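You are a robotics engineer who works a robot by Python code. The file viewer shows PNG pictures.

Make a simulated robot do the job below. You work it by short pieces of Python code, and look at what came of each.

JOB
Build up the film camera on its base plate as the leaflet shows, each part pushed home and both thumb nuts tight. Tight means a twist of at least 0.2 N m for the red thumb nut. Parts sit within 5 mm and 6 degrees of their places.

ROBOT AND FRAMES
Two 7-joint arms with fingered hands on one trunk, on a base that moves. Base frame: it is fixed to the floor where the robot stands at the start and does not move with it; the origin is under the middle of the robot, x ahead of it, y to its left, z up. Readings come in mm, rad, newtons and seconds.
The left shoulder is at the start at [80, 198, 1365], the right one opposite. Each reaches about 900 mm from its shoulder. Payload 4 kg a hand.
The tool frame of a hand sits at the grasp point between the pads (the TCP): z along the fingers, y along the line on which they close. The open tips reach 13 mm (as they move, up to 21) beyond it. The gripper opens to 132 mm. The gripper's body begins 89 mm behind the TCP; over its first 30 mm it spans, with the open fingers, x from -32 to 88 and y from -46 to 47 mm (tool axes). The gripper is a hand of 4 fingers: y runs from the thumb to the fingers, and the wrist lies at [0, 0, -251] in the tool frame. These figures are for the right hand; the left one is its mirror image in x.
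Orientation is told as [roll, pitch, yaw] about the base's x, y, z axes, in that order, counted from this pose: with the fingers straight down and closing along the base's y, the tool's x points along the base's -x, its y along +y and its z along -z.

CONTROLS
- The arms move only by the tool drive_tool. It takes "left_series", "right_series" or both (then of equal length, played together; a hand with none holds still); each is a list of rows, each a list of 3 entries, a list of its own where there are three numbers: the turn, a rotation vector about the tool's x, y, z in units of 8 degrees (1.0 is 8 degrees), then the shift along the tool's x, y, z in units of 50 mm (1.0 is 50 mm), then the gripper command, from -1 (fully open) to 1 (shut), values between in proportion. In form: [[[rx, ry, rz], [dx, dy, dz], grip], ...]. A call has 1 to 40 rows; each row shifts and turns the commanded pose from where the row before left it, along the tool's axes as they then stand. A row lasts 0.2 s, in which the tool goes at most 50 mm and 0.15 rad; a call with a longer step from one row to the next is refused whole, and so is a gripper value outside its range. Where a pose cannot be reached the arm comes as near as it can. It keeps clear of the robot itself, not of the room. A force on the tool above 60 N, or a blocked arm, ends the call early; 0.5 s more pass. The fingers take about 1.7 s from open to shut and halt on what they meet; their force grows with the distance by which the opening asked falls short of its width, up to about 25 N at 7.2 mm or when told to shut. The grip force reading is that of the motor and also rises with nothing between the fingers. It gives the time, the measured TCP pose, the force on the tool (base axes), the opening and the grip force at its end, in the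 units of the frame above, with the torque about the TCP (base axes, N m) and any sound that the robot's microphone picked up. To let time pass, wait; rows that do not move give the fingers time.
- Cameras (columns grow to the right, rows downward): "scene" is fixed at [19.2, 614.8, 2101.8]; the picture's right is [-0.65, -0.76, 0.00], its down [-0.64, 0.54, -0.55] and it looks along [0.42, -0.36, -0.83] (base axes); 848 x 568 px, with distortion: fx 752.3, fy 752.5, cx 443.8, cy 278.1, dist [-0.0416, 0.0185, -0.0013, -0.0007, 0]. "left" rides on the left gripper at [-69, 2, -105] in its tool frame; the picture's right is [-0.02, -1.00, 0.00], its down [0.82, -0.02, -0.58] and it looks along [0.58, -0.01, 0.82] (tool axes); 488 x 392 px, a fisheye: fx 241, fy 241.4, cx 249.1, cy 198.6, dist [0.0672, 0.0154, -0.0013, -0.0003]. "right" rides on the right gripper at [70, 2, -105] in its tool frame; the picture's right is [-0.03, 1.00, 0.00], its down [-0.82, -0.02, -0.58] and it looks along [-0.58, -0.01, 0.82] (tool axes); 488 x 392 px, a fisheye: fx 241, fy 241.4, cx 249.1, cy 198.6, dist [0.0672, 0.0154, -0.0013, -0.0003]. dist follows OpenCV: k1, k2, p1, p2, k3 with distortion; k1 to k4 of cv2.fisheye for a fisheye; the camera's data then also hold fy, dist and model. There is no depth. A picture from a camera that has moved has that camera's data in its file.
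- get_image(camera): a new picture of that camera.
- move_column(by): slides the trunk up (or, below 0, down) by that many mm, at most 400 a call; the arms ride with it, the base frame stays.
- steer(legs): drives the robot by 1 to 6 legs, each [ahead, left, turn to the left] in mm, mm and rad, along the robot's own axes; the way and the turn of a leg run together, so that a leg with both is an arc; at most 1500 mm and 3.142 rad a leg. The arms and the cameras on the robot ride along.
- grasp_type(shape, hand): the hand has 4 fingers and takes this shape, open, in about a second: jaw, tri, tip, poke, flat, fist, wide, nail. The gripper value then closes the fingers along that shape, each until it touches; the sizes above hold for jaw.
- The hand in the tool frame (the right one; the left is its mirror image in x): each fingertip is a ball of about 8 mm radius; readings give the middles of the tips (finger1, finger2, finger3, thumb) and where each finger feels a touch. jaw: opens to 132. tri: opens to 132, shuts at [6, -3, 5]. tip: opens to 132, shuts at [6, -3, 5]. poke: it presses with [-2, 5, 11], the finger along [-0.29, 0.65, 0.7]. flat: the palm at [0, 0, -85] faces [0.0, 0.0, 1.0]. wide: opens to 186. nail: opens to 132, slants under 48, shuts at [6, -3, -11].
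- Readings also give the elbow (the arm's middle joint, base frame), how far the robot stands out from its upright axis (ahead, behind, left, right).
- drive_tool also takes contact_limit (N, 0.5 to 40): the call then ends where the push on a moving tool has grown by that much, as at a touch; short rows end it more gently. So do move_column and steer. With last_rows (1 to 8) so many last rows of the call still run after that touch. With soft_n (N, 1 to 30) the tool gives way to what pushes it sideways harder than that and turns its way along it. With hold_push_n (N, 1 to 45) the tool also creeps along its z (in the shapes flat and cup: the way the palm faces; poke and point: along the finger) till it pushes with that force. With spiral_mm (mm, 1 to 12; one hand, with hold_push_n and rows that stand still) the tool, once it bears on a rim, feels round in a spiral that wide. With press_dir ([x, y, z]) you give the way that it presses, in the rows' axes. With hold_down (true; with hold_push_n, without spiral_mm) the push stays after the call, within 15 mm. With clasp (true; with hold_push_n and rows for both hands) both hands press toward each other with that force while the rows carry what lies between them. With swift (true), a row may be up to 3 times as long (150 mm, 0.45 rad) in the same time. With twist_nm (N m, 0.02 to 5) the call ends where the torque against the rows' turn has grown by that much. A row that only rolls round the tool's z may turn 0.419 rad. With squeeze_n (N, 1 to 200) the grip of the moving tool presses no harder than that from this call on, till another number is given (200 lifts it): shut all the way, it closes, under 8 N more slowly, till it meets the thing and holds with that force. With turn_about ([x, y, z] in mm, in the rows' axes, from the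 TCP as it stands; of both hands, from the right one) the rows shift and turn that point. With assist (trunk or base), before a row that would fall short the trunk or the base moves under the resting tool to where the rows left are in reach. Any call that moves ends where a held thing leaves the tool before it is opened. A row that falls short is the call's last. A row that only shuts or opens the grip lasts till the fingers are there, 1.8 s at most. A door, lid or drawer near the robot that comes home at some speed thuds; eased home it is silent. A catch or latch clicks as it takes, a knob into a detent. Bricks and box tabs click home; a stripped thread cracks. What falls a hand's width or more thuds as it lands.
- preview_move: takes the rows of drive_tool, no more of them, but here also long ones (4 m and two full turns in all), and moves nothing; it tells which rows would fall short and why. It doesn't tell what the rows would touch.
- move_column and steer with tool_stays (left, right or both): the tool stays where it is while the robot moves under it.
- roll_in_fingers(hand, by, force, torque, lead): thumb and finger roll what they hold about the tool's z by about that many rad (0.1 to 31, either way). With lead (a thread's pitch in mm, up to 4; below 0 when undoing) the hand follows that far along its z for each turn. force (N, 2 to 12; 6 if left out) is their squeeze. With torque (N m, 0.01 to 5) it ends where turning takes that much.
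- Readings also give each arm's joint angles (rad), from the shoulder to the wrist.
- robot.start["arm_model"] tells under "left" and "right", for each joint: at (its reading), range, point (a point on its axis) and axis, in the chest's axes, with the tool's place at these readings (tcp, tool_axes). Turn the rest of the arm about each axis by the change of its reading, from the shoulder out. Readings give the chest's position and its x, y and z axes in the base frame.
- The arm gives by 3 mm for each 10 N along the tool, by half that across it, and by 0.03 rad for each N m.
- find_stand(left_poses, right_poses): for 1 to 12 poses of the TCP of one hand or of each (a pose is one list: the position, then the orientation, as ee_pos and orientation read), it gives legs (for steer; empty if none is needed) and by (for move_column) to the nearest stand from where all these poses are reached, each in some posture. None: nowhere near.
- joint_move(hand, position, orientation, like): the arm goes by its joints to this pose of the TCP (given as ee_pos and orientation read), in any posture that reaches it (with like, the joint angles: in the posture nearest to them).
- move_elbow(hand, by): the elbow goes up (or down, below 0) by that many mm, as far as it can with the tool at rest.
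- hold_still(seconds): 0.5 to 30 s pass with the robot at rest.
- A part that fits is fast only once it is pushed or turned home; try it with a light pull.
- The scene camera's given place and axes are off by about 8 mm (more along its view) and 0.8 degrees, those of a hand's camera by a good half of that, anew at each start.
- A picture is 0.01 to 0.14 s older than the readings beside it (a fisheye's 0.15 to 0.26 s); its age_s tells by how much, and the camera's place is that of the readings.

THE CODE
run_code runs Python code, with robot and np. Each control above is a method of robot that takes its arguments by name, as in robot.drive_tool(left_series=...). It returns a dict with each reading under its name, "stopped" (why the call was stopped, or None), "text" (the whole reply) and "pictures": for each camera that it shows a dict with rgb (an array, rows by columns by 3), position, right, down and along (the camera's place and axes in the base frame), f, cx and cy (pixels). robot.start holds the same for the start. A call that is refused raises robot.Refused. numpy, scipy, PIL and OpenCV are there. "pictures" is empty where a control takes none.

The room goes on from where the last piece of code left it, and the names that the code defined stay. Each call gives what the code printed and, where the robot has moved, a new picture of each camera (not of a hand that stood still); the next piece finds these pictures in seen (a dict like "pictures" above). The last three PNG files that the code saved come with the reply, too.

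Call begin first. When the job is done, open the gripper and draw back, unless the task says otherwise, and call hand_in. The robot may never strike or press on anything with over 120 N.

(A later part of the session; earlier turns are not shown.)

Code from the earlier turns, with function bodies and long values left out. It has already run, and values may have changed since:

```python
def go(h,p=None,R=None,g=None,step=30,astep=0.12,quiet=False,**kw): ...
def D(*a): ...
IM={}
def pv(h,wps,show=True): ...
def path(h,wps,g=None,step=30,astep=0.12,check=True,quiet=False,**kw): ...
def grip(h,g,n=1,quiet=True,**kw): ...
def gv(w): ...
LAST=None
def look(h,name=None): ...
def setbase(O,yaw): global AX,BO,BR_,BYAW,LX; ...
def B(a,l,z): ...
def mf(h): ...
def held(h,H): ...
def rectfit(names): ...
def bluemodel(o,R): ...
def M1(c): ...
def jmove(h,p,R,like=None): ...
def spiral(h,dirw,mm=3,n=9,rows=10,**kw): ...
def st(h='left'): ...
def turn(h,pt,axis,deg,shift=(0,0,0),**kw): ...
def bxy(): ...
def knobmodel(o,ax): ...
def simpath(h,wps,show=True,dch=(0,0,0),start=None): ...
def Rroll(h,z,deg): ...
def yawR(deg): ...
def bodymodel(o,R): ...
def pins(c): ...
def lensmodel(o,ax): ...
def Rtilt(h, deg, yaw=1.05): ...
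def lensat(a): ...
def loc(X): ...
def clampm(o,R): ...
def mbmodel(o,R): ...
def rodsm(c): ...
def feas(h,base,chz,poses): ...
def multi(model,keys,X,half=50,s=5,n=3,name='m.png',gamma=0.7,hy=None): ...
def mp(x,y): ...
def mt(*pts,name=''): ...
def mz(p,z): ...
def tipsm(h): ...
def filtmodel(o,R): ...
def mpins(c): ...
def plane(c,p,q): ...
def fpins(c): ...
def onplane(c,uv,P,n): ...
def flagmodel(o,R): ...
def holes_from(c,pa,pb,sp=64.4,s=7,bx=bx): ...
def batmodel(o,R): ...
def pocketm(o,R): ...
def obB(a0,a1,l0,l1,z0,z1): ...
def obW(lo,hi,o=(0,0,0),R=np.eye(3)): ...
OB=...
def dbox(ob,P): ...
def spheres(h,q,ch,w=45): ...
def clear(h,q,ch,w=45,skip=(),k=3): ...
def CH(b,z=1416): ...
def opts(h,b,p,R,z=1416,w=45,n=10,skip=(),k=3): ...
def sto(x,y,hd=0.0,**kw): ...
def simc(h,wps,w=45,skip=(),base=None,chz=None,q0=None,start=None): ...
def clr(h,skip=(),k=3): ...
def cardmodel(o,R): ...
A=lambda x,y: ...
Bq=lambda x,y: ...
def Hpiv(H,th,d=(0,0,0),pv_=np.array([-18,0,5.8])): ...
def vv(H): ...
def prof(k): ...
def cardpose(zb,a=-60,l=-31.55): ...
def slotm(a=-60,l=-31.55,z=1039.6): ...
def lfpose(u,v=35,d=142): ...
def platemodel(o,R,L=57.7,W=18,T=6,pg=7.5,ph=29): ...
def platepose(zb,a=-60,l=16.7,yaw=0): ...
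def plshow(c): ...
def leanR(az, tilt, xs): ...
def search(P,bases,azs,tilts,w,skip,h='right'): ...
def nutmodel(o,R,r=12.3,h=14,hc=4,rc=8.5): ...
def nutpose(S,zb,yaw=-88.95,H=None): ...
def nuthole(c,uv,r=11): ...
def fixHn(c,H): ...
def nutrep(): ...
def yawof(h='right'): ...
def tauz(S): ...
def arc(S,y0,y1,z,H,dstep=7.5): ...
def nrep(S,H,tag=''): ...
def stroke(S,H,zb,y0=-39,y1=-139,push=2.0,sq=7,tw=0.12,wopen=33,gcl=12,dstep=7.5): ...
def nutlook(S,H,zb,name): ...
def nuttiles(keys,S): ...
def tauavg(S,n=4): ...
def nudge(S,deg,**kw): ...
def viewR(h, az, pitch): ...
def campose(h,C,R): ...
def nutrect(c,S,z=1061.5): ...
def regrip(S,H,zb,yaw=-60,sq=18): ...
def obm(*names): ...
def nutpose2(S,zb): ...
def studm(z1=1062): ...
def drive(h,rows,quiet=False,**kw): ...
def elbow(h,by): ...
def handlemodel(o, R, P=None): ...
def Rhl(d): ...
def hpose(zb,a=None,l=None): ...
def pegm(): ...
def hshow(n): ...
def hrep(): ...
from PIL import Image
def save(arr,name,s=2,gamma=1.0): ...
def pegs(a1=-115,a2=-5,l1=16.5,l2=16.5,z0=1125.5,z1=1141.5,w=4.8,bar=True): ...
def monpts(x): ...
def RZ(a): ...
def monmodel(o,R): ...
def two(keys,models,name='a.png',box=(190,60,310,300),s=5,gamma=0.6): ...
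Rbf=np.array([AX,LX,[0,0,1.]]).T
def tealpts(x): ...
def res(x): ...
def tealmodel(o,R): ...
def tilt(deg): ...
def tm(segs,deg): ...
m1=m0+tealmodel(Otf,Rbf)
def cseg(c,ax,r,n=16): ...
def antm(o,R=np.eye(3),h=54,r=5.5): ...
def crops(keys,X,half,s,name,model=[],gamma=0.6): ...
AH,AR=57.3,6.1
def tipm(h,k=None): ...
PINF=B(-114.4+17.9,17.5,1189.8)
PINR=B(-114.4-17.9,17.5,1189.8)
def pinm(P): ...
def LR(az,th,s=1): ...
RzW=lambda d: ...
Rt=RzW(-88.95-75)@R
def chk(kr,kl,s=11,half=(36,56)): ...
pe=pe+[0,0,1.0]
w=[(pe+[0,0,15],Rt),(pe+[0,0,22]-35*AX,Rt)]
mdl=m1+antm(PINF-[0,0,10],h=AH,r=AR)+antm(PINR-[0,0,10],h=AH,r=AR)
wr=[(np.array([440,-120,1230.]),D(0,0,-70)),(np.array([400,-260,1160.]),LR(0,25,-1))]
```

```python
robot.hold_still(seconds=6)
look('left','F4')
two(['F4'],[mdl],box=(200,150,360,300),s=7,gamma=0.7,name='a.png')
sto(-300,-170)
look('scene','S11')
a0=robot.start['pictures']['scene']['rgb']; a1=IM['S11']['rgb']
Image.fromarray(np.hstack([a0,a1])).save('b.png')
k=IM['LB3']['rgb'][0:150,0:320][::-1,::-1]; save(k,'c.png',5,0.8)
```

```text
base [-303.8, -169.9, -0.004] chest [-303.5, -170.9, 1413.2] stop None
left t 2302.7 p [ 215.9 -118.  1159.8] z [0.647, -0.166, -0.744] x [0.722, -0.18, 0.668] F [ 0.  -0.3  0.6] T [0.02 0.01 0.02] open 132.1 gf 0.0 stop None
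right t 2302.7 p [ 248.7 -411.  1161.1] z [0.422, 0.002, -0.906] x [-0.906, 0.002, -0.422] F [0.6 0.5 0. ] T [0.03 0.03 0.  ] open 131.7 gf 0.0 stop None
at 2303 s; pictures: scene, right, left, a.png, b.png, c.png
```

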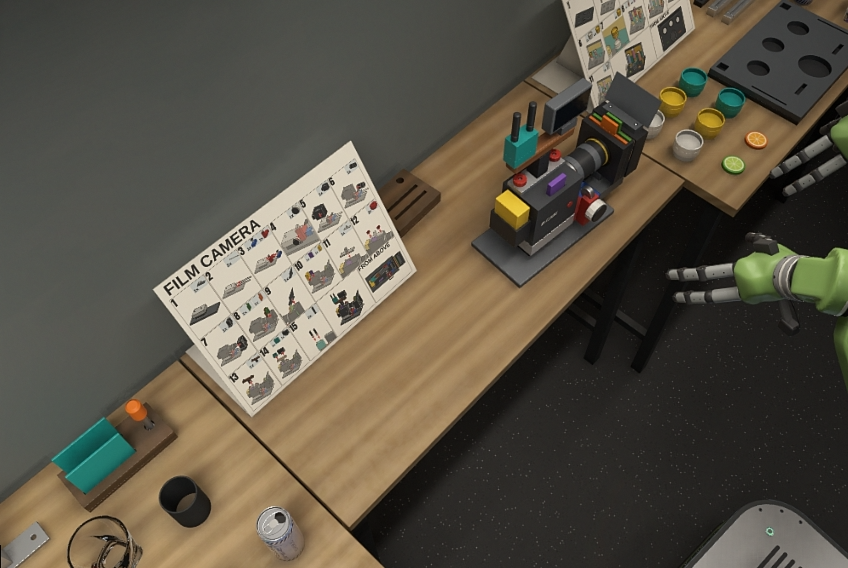

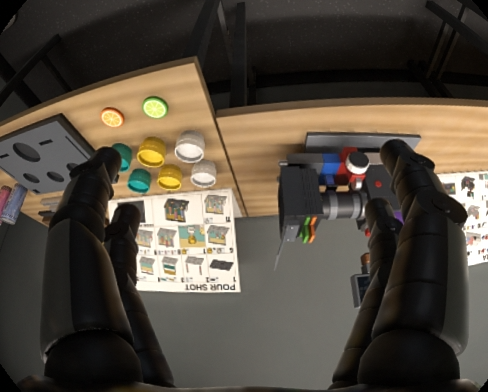

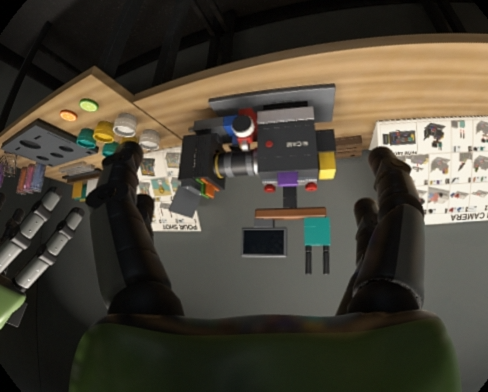

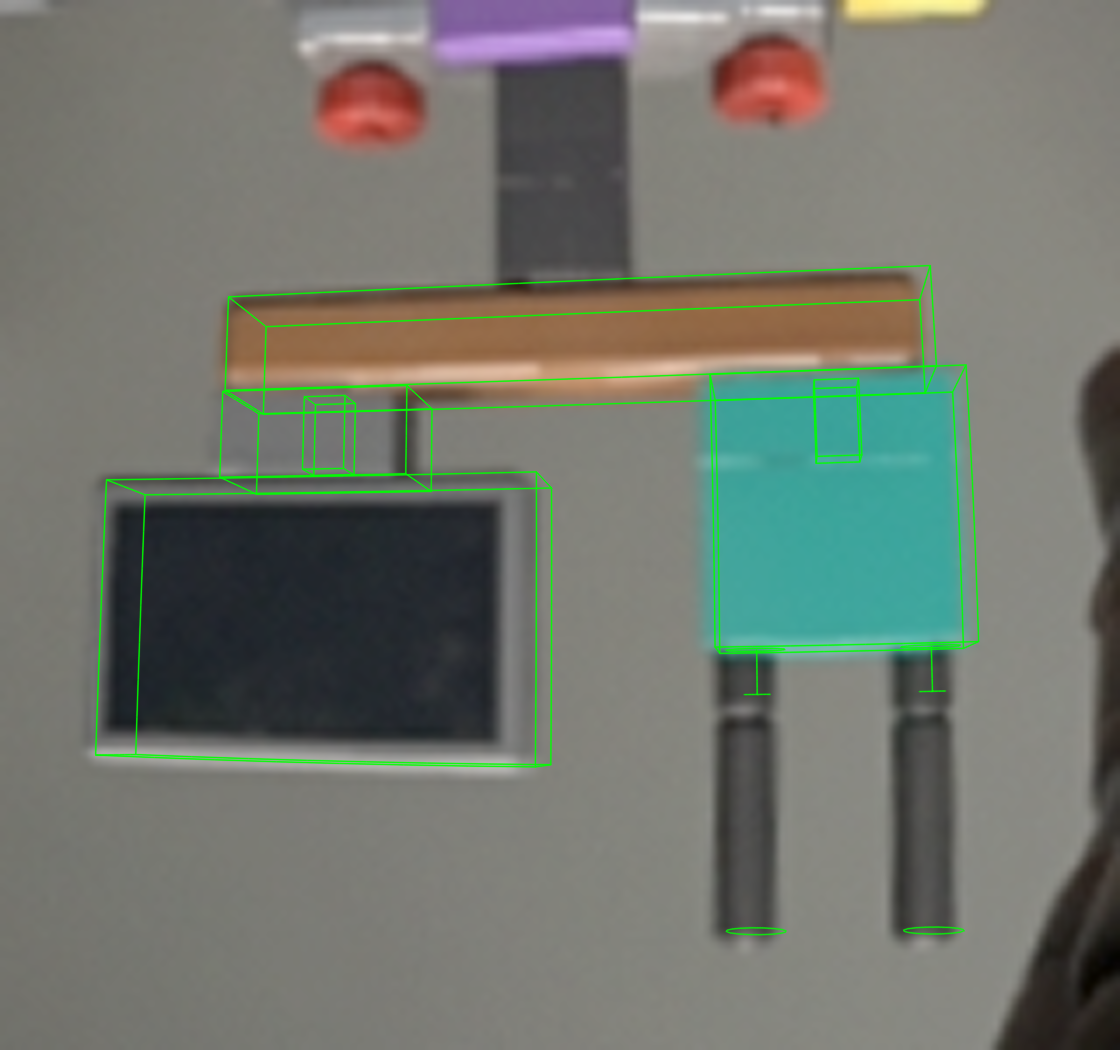

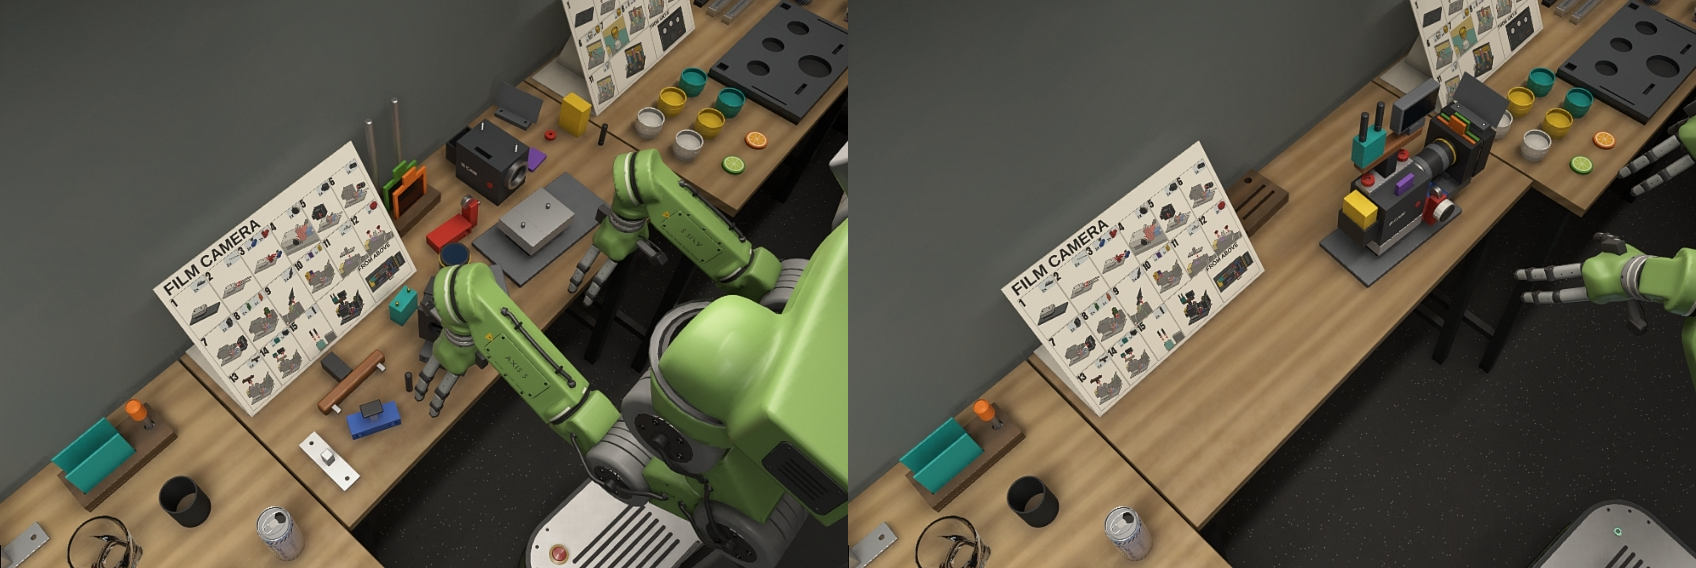

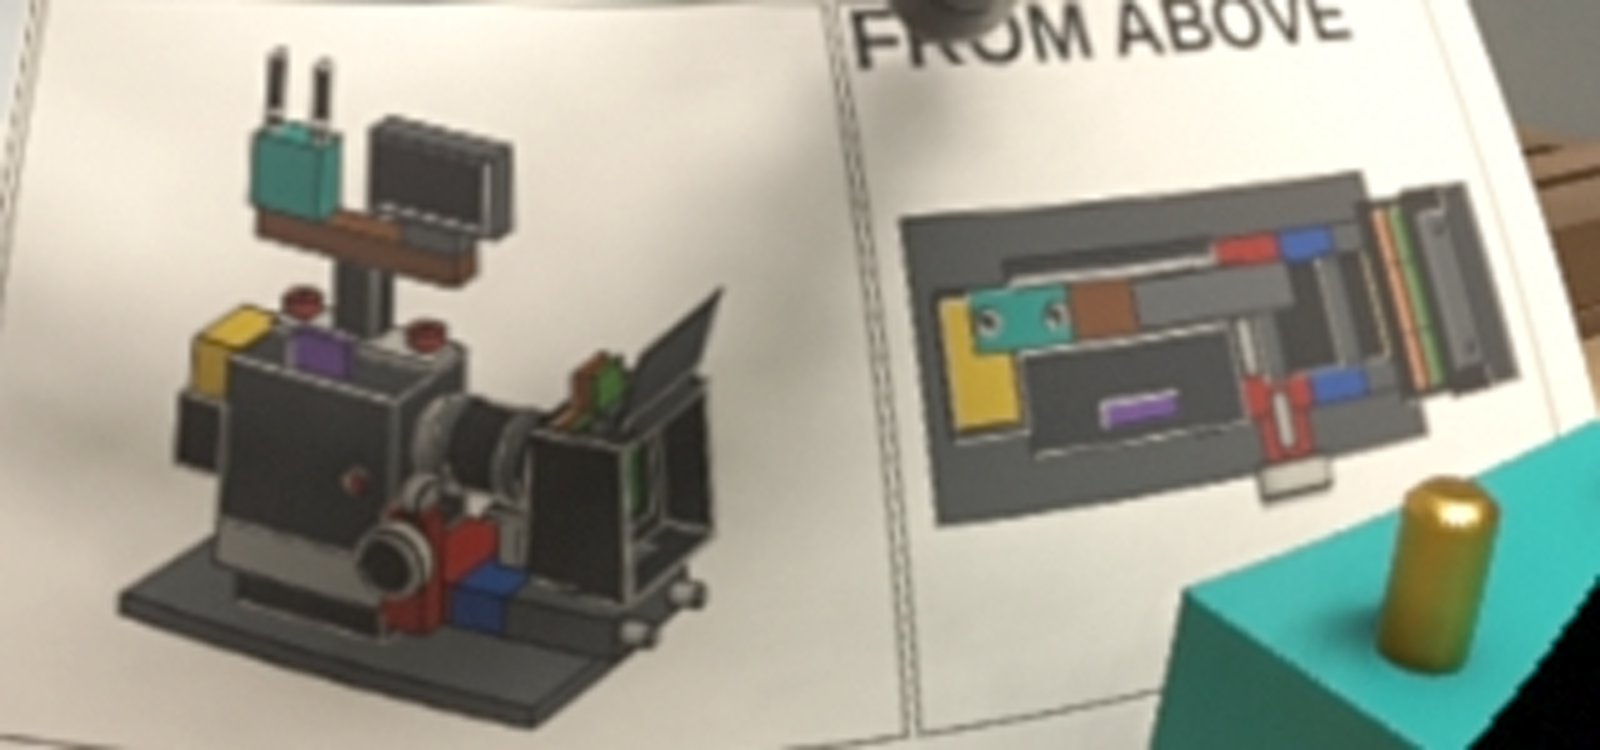

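Request:
hand_in()

```text
Handed in.
```

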